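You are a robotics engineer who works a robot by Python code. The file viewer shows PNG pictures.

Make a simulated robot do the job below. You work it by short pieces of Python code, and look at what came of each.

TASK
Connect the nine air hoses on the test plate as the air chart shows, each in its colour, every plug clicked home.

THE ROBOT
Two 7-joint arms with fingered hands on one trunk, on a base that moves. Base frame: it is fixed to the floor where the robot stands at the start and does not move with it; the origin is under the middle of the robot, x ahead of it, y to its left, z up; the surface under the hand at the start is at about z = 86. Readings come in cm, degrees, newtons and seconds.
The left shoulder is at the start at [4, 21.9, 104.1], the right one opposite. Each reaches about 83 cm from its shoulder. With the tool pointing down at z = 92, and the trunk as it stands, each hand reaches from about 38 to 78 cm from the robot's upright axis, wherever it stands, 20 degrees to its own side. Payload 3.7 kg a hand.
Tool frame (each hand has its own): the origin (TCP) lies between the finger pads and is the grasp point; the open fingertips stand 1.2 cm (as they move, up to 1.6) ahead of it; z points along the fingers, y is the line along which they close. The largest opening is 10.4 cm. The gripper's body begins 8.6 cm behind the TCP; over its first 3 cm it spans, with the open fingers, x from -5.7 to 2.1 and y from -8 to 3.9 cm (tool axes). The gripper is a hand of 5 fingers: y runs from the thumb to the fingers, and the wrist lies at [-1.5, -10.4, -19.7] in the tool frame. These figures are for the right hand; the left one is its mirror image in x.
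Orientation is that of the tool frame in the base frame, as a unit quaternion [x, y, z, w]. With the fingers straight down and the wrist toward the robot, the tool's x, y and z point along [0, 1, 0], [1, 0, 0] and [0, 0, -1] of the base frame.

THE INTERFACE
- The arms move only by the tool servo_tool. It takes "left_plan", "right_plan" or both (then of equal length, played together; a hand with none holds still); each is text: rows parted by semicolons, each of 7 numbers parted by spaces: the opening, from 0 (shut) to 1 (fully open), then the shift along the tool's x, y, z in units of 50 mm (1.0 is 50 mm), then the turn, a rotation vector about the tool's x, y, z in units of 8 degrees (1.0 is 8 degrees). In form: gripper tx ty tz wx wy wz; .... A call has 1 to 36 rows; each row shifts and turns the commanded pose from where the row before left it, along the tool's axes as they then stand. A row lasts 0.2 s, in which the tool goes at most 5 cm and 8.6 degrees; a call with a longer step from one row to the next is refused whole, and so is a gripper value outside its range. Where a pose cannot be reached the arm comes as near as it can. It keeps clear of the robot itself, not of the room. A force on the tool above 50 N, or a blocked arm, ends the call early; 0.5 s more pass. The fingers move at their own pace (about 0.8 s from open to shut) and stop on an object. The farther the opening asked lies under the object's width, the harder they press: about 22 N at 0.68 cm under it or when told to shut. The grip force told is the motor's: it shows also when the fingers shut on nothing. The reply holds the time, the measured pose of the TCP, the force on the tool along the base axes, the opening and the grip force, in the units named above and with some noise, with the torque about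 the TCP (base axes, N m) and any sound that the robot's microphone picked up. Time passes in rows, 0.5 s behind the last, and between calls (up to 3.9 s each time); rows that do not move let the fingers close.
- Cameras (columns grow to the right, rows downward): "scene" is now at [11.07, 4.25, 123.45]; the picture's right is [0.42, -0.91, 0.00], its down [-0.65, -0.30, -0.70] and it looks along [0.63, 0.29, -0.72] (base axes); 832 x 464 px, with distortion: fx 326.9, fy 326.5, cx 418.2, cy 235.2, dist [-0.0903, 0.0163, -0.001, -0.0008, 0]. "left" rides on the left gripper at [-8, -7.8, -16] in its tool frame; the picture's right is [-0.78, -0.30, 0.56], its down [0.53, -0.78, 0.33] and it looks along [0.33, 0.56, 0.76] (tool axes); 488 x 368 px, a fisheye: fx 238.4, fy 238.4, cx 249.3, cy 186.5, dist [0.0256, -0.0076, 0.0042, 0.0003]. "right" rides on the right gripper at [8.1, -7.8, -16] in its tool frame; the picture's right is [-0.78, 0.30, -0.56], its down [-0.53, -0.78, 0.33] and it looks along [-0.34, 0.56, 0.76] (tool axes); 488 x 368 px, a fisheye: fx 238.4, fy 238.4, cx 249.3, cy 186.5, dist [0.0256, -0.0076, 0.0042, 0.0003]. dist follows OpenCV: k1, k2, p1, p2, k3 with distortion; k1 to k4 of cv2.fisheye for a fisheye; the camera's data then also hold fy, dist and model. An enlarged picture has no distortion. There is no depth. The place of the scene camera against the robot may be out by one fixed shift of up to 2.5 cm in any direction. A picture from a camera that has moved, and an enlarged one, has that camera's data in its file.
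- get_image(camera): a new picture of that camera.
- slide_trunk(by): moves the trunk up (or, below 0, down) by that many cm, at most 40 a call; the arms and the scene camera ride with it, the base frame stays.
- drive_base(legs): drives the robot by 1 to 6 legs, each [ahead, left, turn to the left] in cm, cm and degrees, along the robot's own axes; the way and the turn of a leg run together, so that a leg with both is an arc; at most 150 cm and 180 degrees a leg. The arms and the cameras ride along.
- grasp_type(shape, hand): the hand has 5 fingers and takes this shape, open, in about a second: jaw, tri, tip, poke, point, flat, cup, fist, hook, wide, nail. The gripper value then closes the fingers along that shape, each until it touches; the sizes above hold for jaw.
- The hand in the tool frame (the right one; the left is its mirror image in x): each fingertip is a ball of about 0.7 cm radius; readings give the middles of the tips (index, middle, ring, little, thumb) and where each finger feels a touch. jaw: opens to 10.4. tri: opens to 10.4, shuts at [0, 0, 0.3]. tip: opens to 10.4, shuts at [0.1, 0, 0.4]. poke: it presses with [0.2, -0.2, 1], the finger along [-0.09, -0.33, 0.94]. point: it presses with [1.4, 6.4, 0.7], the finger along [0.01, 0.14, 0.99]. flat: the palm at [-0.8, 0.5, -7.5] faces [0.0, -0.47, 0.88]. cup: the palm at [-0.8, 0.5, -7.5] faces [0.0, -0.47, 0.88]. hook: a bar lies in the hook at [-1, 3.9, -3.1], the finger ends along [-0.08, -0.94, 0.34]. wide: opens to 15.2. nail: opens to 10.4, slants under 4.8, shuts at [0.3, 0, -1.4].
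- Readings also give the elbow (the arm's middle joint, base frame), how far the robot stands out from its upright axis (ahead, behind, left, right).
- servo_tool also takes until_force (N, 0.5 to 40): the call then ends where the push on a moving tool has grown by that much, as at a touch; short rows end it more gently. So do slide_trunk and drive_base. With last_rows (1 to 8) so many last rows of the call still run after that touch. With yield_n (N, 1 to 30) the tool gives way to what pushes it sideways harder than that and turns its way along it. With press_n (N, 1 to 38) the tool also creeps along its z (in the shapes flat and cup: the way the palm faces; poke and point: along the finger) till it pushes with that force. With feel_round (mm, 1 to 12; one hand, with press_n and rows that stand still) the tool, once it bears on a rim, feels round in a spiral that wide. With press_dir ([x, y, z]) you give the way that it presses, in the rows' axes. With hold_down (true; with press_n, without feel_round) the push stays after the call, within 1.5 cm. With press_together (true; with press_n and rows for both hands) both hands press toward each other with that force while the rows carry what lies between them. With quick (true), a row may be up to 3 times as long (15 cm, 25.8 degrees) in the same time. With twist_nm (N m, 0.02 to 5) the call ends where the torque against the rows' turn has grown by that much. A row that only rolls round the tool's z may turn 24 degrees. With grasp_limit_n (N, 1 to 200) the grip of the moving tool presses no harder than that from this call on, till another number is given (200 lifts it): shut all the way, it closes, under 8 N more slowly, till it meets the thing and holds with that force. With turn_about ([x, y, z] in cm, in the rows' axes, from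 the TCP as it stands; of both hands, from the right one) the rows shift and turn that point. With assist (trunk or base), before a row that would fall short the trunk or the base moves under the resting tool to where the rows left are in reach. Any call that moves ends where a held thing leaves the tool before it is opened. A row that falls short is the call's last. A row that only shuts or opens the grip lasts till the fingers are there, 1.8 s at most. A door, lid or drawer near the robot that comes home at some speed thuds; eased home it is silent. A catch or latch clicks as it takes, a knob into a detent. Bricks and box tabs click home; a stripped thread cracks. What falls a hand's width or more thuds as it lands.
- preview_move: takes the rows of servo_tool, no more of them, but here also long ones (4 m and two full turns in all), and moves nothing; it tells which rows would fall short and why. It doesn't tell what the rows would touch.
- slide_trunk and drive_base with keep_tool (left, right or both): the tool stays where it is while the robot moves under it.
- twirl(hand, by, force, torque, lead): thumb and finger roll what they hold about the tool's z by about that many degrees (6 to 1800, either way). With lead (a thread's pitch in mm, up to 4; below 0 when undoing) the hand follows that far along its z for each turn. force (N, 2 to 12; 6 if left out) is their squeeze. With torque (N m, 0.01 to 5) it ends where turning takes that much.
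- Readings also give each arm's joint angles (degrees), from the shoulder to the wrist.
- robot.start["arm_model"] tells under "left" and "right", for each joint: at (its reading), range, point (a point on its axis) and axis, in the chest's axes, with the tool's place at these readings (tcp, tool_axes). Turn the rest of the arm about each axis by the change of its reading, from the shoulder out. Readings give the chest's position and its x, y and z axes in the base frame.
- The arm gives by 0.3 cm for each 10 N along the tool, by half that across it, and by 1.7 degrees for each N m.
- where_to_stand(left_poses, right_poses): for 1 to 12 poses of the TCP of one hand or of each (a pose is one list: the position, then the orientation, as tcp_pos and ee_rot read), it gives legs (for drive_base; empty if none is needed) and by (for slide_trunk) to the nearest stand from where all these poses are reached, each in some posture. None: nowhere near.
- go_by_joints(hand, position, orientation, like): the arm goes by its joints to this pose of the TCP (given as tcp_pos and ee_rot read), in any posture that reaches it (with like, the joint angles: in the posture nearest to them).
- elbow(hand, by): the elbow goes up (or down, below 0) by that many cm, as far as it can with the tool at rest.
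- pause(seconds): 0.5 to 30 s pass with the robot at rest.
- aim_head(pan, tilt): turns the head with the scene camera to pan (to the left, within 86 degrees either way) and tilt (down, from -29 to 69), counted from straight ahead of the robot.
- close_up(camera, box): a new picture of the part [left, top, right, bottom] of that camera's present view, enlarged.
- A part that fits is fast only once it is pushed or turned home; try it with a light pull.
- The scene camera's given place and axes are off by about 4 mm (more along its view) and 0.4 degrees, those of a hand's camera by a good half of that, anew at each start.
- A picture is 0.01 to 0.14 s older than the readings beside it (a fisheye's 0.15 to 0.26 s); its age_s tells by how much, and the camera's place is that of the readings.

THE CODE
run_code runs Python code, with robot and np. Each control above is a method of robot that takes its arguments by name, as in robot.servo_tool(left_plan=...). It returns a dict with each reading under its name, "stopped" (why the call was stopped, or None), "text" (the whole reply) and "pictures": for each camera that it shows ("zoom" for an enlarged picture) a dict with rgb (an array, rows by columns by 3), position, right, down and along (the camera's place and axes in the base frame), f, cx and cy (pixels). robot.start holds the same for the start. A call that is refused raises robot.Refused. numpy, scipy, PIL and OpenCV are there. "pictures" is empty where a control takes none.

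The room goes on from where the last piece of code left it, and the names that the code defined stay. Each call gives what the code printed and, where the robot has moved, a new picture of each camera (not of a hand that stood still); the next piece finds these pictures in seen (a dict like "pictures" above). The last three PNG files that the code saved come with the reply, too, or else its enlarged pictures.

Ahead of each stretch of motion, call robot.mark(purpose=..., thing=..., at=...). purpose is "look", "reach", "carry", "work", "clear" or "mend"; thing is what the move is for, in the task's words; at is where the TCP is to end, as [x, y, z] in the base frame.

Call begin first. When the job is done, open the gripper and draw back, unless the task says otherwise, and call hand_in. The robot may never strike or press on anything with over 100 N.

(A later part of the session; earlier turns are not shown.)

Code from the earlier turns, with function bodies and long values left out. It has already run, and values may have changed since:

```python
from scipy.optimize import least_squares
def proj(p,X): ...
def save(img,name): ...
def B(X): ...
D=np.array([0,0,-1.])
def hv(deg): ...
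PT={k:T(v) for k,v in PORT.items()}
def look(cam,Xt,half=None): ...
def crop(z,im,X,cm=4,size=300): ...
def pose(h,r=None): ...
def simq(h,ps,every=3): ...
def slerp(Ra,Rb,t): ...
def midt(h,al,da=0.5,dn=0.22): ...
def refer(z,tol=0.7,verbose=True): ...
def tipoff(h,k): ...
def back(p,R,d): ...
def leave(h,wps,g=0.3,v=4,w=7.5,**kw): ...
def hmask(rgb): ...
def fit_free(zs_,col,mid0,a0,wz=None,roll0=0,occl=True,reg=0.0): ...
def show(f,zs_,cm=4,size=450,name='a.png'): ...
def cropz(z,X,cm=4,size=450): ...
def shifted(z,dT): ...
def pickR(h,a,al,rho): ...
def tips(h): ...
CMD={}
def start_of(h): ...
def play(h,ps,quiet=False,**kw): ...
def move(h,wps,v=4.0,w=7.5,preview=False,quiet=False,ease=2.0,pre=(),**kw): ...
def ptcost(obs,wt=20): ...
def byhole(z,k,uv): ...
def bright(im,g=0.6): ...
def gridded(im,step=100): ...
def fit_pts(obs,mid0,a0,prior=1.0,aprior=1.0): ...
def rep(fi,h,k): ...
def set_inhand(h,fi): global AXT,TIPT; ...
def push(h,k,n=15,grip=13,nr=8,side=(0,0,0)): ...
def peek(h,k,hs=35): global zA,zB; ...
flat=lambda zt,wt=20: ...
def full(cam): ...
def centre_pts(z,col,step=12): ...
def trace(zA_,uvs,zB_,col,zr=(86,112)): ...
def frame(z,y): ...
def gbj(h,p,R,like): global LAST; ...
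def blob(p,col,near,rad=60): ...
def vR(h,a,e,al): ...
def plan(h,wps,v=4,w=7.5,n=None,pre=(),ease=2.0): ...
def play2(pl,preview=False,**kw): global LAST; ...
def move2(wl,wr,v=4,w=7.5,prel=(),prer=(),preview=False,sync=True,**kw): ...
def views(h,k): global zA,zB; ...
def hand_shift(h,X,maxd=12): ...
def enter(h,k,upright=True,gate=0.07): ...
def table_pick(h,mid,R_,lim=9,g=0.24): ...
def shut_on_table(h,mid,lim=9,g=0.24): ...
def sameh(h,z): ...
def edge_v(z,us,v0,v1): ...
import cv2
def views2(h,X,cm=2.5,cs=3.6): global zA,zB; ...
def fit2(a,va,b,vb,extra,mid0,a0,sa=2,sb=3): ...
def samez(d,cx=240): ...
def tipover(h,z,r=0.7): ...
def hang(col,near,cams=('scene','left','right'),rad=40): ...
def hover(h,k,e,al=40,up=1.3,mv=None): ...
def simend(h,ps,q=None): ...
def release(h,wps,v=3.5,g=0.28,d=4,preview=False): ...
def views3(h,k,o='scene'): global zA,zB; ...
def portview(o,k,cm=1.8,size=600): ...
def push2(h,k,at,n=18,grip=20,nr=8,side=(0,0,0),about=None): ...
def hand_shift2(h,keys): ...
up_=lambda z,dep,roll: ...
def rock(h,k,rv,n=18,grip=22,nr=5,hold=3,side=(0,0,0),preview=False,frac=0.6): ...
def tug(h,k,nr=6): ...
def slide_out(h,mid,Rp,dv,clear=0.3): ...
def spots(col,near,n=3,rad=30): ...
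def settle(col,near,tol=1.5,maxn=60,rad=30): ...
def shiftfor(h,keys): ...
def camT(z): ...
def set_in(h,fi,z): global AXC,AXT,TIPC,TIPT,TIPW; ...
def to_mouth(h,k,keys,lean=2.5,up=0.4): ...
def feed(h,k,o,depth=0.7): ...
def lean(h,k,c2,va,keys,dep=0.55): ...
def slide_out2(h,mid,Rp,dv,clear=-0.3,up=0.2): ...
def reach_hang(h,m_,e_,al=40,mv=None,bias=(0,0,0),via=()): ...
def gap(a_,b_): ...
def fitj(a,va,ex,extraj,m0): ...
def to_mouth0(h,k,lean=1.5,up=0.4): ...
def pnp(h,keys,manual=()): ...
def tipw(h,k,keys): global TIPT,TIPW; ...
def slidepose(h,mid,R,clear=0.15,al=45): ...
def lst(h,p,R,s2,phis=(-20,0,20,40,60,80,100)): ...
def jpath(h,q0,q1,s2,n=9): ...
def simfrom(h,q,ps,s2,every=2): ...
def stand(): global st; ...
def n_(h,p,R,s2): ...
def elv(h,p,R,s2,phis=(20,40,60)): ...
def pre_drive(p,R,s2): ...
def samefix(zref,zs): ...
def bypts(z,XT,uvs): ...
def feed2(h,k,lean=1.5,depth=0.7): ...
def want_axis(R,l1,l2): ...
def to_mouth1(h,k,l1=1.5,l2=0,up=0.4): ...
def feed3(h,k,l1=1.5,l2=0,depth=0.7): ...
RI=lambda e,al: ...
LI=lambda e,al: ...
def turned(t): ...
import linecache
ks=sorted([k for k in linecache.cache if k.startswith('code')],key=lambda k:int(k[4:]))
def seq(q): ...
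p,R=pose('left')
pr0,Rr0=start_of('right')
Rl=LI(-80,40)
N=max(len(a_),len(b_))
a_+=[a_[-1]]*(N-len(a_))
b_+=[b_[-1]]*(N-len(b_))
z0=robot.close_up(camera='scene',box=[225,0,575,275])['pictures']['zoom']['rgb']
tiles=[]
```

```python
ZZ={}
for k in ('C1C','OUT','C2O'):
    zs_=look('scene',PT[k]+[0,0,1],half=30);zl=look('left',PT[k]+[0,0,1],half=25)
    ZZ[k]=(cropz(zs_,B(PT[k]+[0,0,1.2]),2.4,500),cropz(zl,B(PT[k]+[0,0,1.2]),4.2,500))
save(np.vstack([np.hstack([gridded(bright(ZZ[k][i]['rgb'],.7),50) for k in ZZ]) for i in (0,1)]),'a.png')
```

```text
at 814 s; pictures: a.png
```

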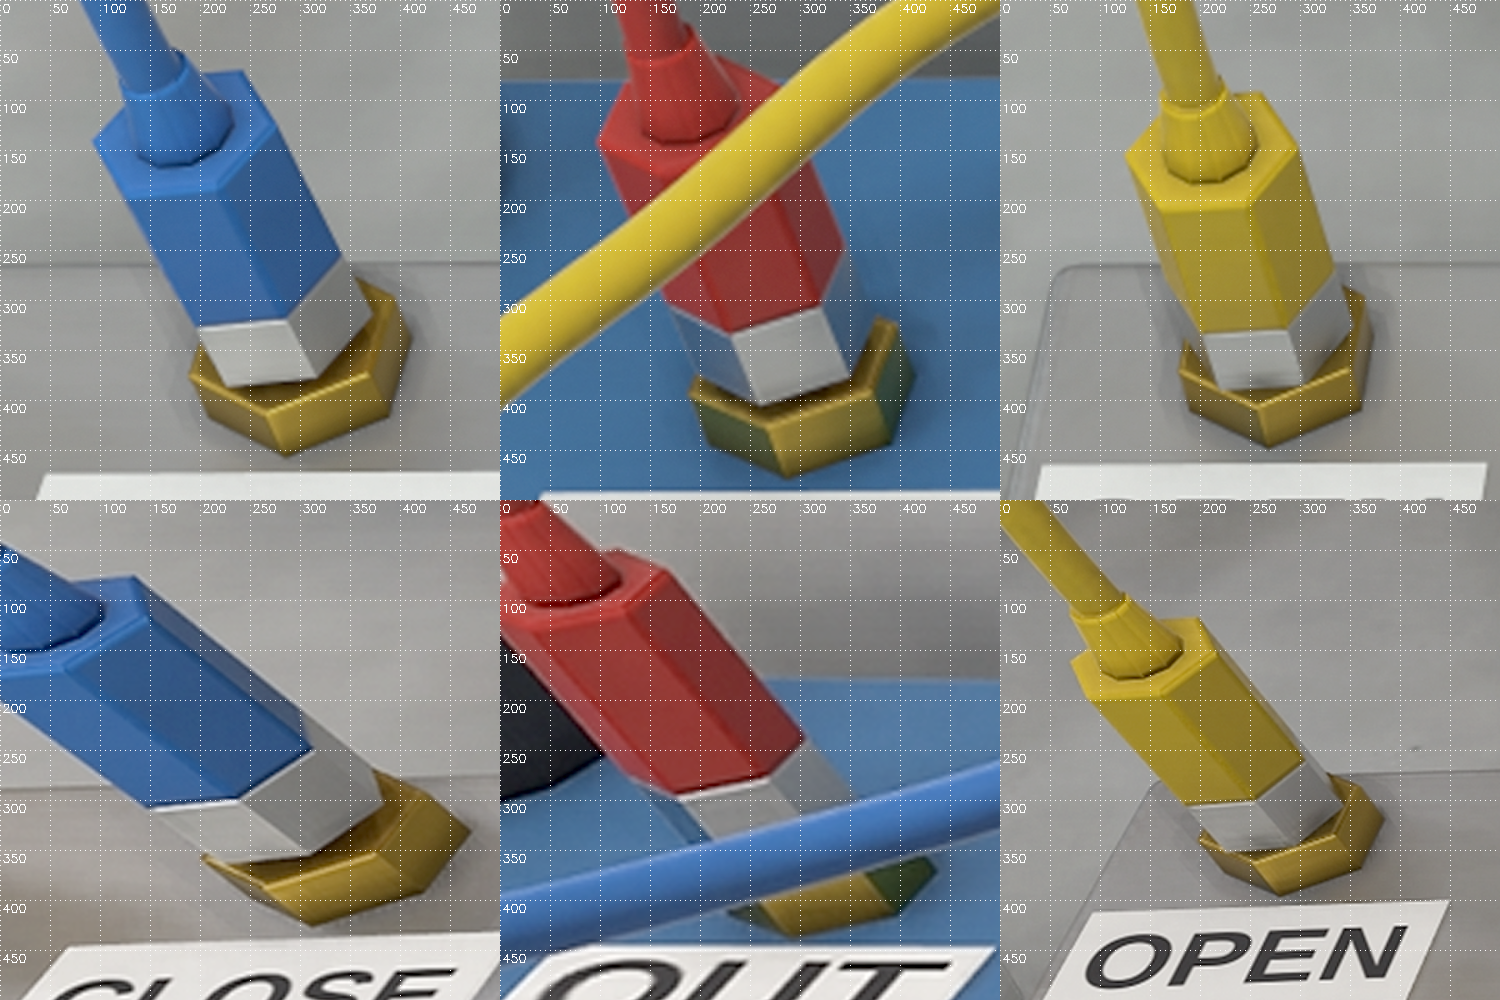

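```python
def seat(k,vs):
    obs=[];first=None
    zz=[]
    for z,br,rear,bd,fr in vs:
        # align by the brass hexagon (corner to the front, radius from the fit)
        def res(x):
            return np.concatenate([proj(z,B(PT[k]+[x[0],x[1],0]+x[2]*hv(180+60*i)))-np.array(uv) for i,uv in br])
        o=least_squares(res,[0,0,0.9]);z2=byhole(z,k,proj(z,B(PT[k]+[o.x[0],o.x[1],0])));zz.append(z2);print(' brass',o.x.round(2),np.abs(o.fun).max().round(1))
        obs+=[(z2,-2.6,-i,np.array(uv,float),2) for i,uv in rear]+[(z2,-0.78,-i,np.array(uv,float),2) for i,uv in bd]+[(z2,0,-i,np.array(uv,float),2) for i,uv in fr]
    f=fit_pts(obs,PT[k]+[0,0,1.3],D);print(k,'cost %.1f'%f['cost'],'front face - port',f['mid']+1.3*f['at']-PT[k],'axis',f['at']);return f,zz
seat('C1C',[(ZZ['C1C'][0],[(-1,(190,373)),(0,(267,411)),(1,(366,373)),(2,(393,297))],[(0,(93,140)),(1,(126,197)),(2,(216,190)),(3,(275,122)),(4,(243,71))],[(1,(195,326)),(2,(286,319)),(3,(342,254))],[(1,(226,387)),(2,(318,378)),(3,(372,312))]),
 (ZZ['C1C'][1],[(-1,(202,356)),(0,(267,389)),(1,(376,353)),(2,(417,288))],[(2,(66,163)),(3,(150,116)),(4,(134,76))],[(1,(150,309)),(2,(237,297)),(3,(312,248))],[(1,(225,364)),(2,(312,354)),(3,(384,303))])])
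seat('C2O',[(ZZ['C2O'][0],[(-1,(179,371)),(0,(257,404)),(1,(348,368)),(2,(366,297))],[(0,(126,156)),(1,(165,211)),(2,(254,207)),(3,(300,143)),(4,(262,92))],[(1,(202,333)),(2,(287,330)),(3,(336,270))],[(1,(222,391)),(2,(302,388)),(3,(352,326))]),
 (ZZ['C2O'][1],[(-1,(199,339)),(0,(252,365)),(1,(336,337)),(2,(358,286))],[(0,(71,163)),(1,(91,196)),(2,(163,193)),(3,(216,155)),(4,(199,118))],[(1,(186,305)),(2,(256,301)),(3,(303,260))],[(1,(227,353)),(2,(294,347)),(3,(343,304))])]);
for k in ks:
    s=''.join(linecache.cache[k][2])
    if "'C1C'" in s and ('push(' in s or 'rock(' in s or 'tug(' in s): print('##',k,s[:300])
```

```text
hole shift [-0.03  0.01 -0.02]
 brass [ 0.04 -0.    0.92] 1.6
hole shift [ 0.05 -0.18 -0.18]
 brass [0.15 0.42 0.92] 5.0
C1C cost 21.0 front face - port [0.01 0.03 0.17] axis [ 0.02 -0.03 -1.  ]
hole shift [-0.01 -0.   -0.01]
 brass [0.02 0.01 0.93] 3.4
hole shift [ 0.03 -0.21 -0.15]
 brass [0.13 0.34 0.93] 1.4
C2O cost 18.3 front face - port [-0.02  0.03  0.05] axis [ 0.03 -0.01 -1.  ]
at 814 s; pictures: none, as the robot has not moved
```

```python
kk=['IN','OUT','GC','GO','C2C','C3O','C3C','4B','3B','1B']
ZS={k:cropz(look('scene',PT[k]+[0,0,0.5],half=24),B(PT[k]+[0,0,0.3]),1.5,380) for k in kk}
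save(np.vstack([np.hstack([gridded(bright(ZS[k]['rgb'],.7),50) for k in kk[i:i+5]]) for i in (0,5)]),'a.png')
ks=sorted([k for k in linecache.cache if k.startswith('code')],key=lambda k:int(k[4:]))
hit=[k for k in ks if 'C1C' in ''.join(linecache.cache[k][2])];print(hit)
```

```text
['code8', 'code12', 'code20', 'code69', 'code94', 'code107', 'code113', 'code115', 'code117', 'code119', 'code123', 'code133', 'code135', 'code142', 'code449', 'code450', 'code451']
at 814 s; pictures: a.png
```

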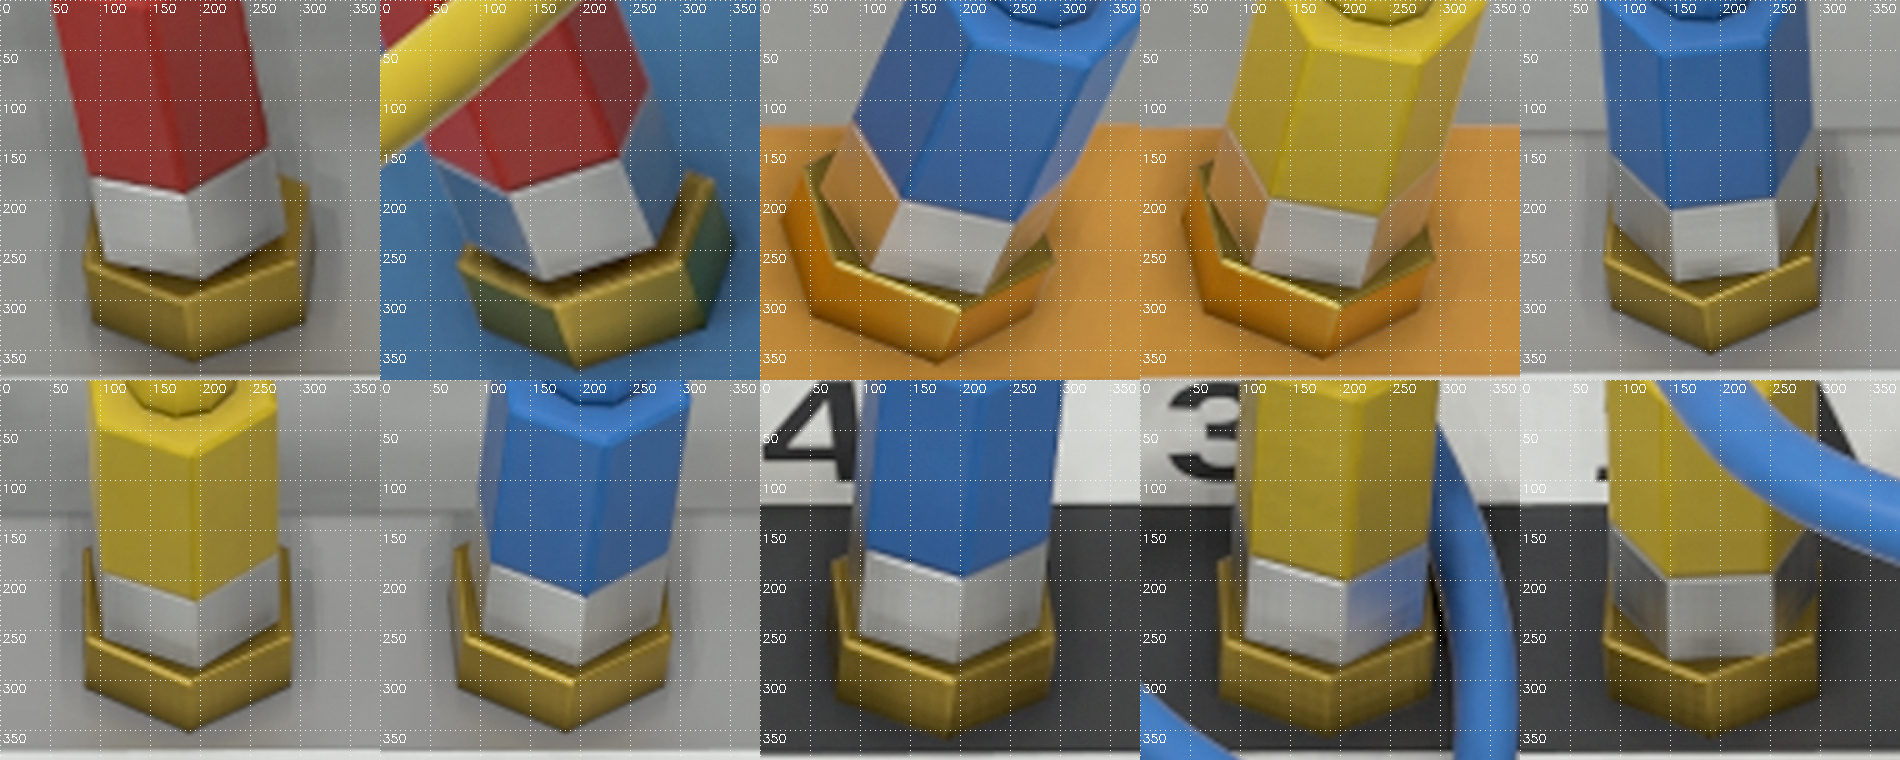

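Request:
hand_in()

```text
Handed in.
```

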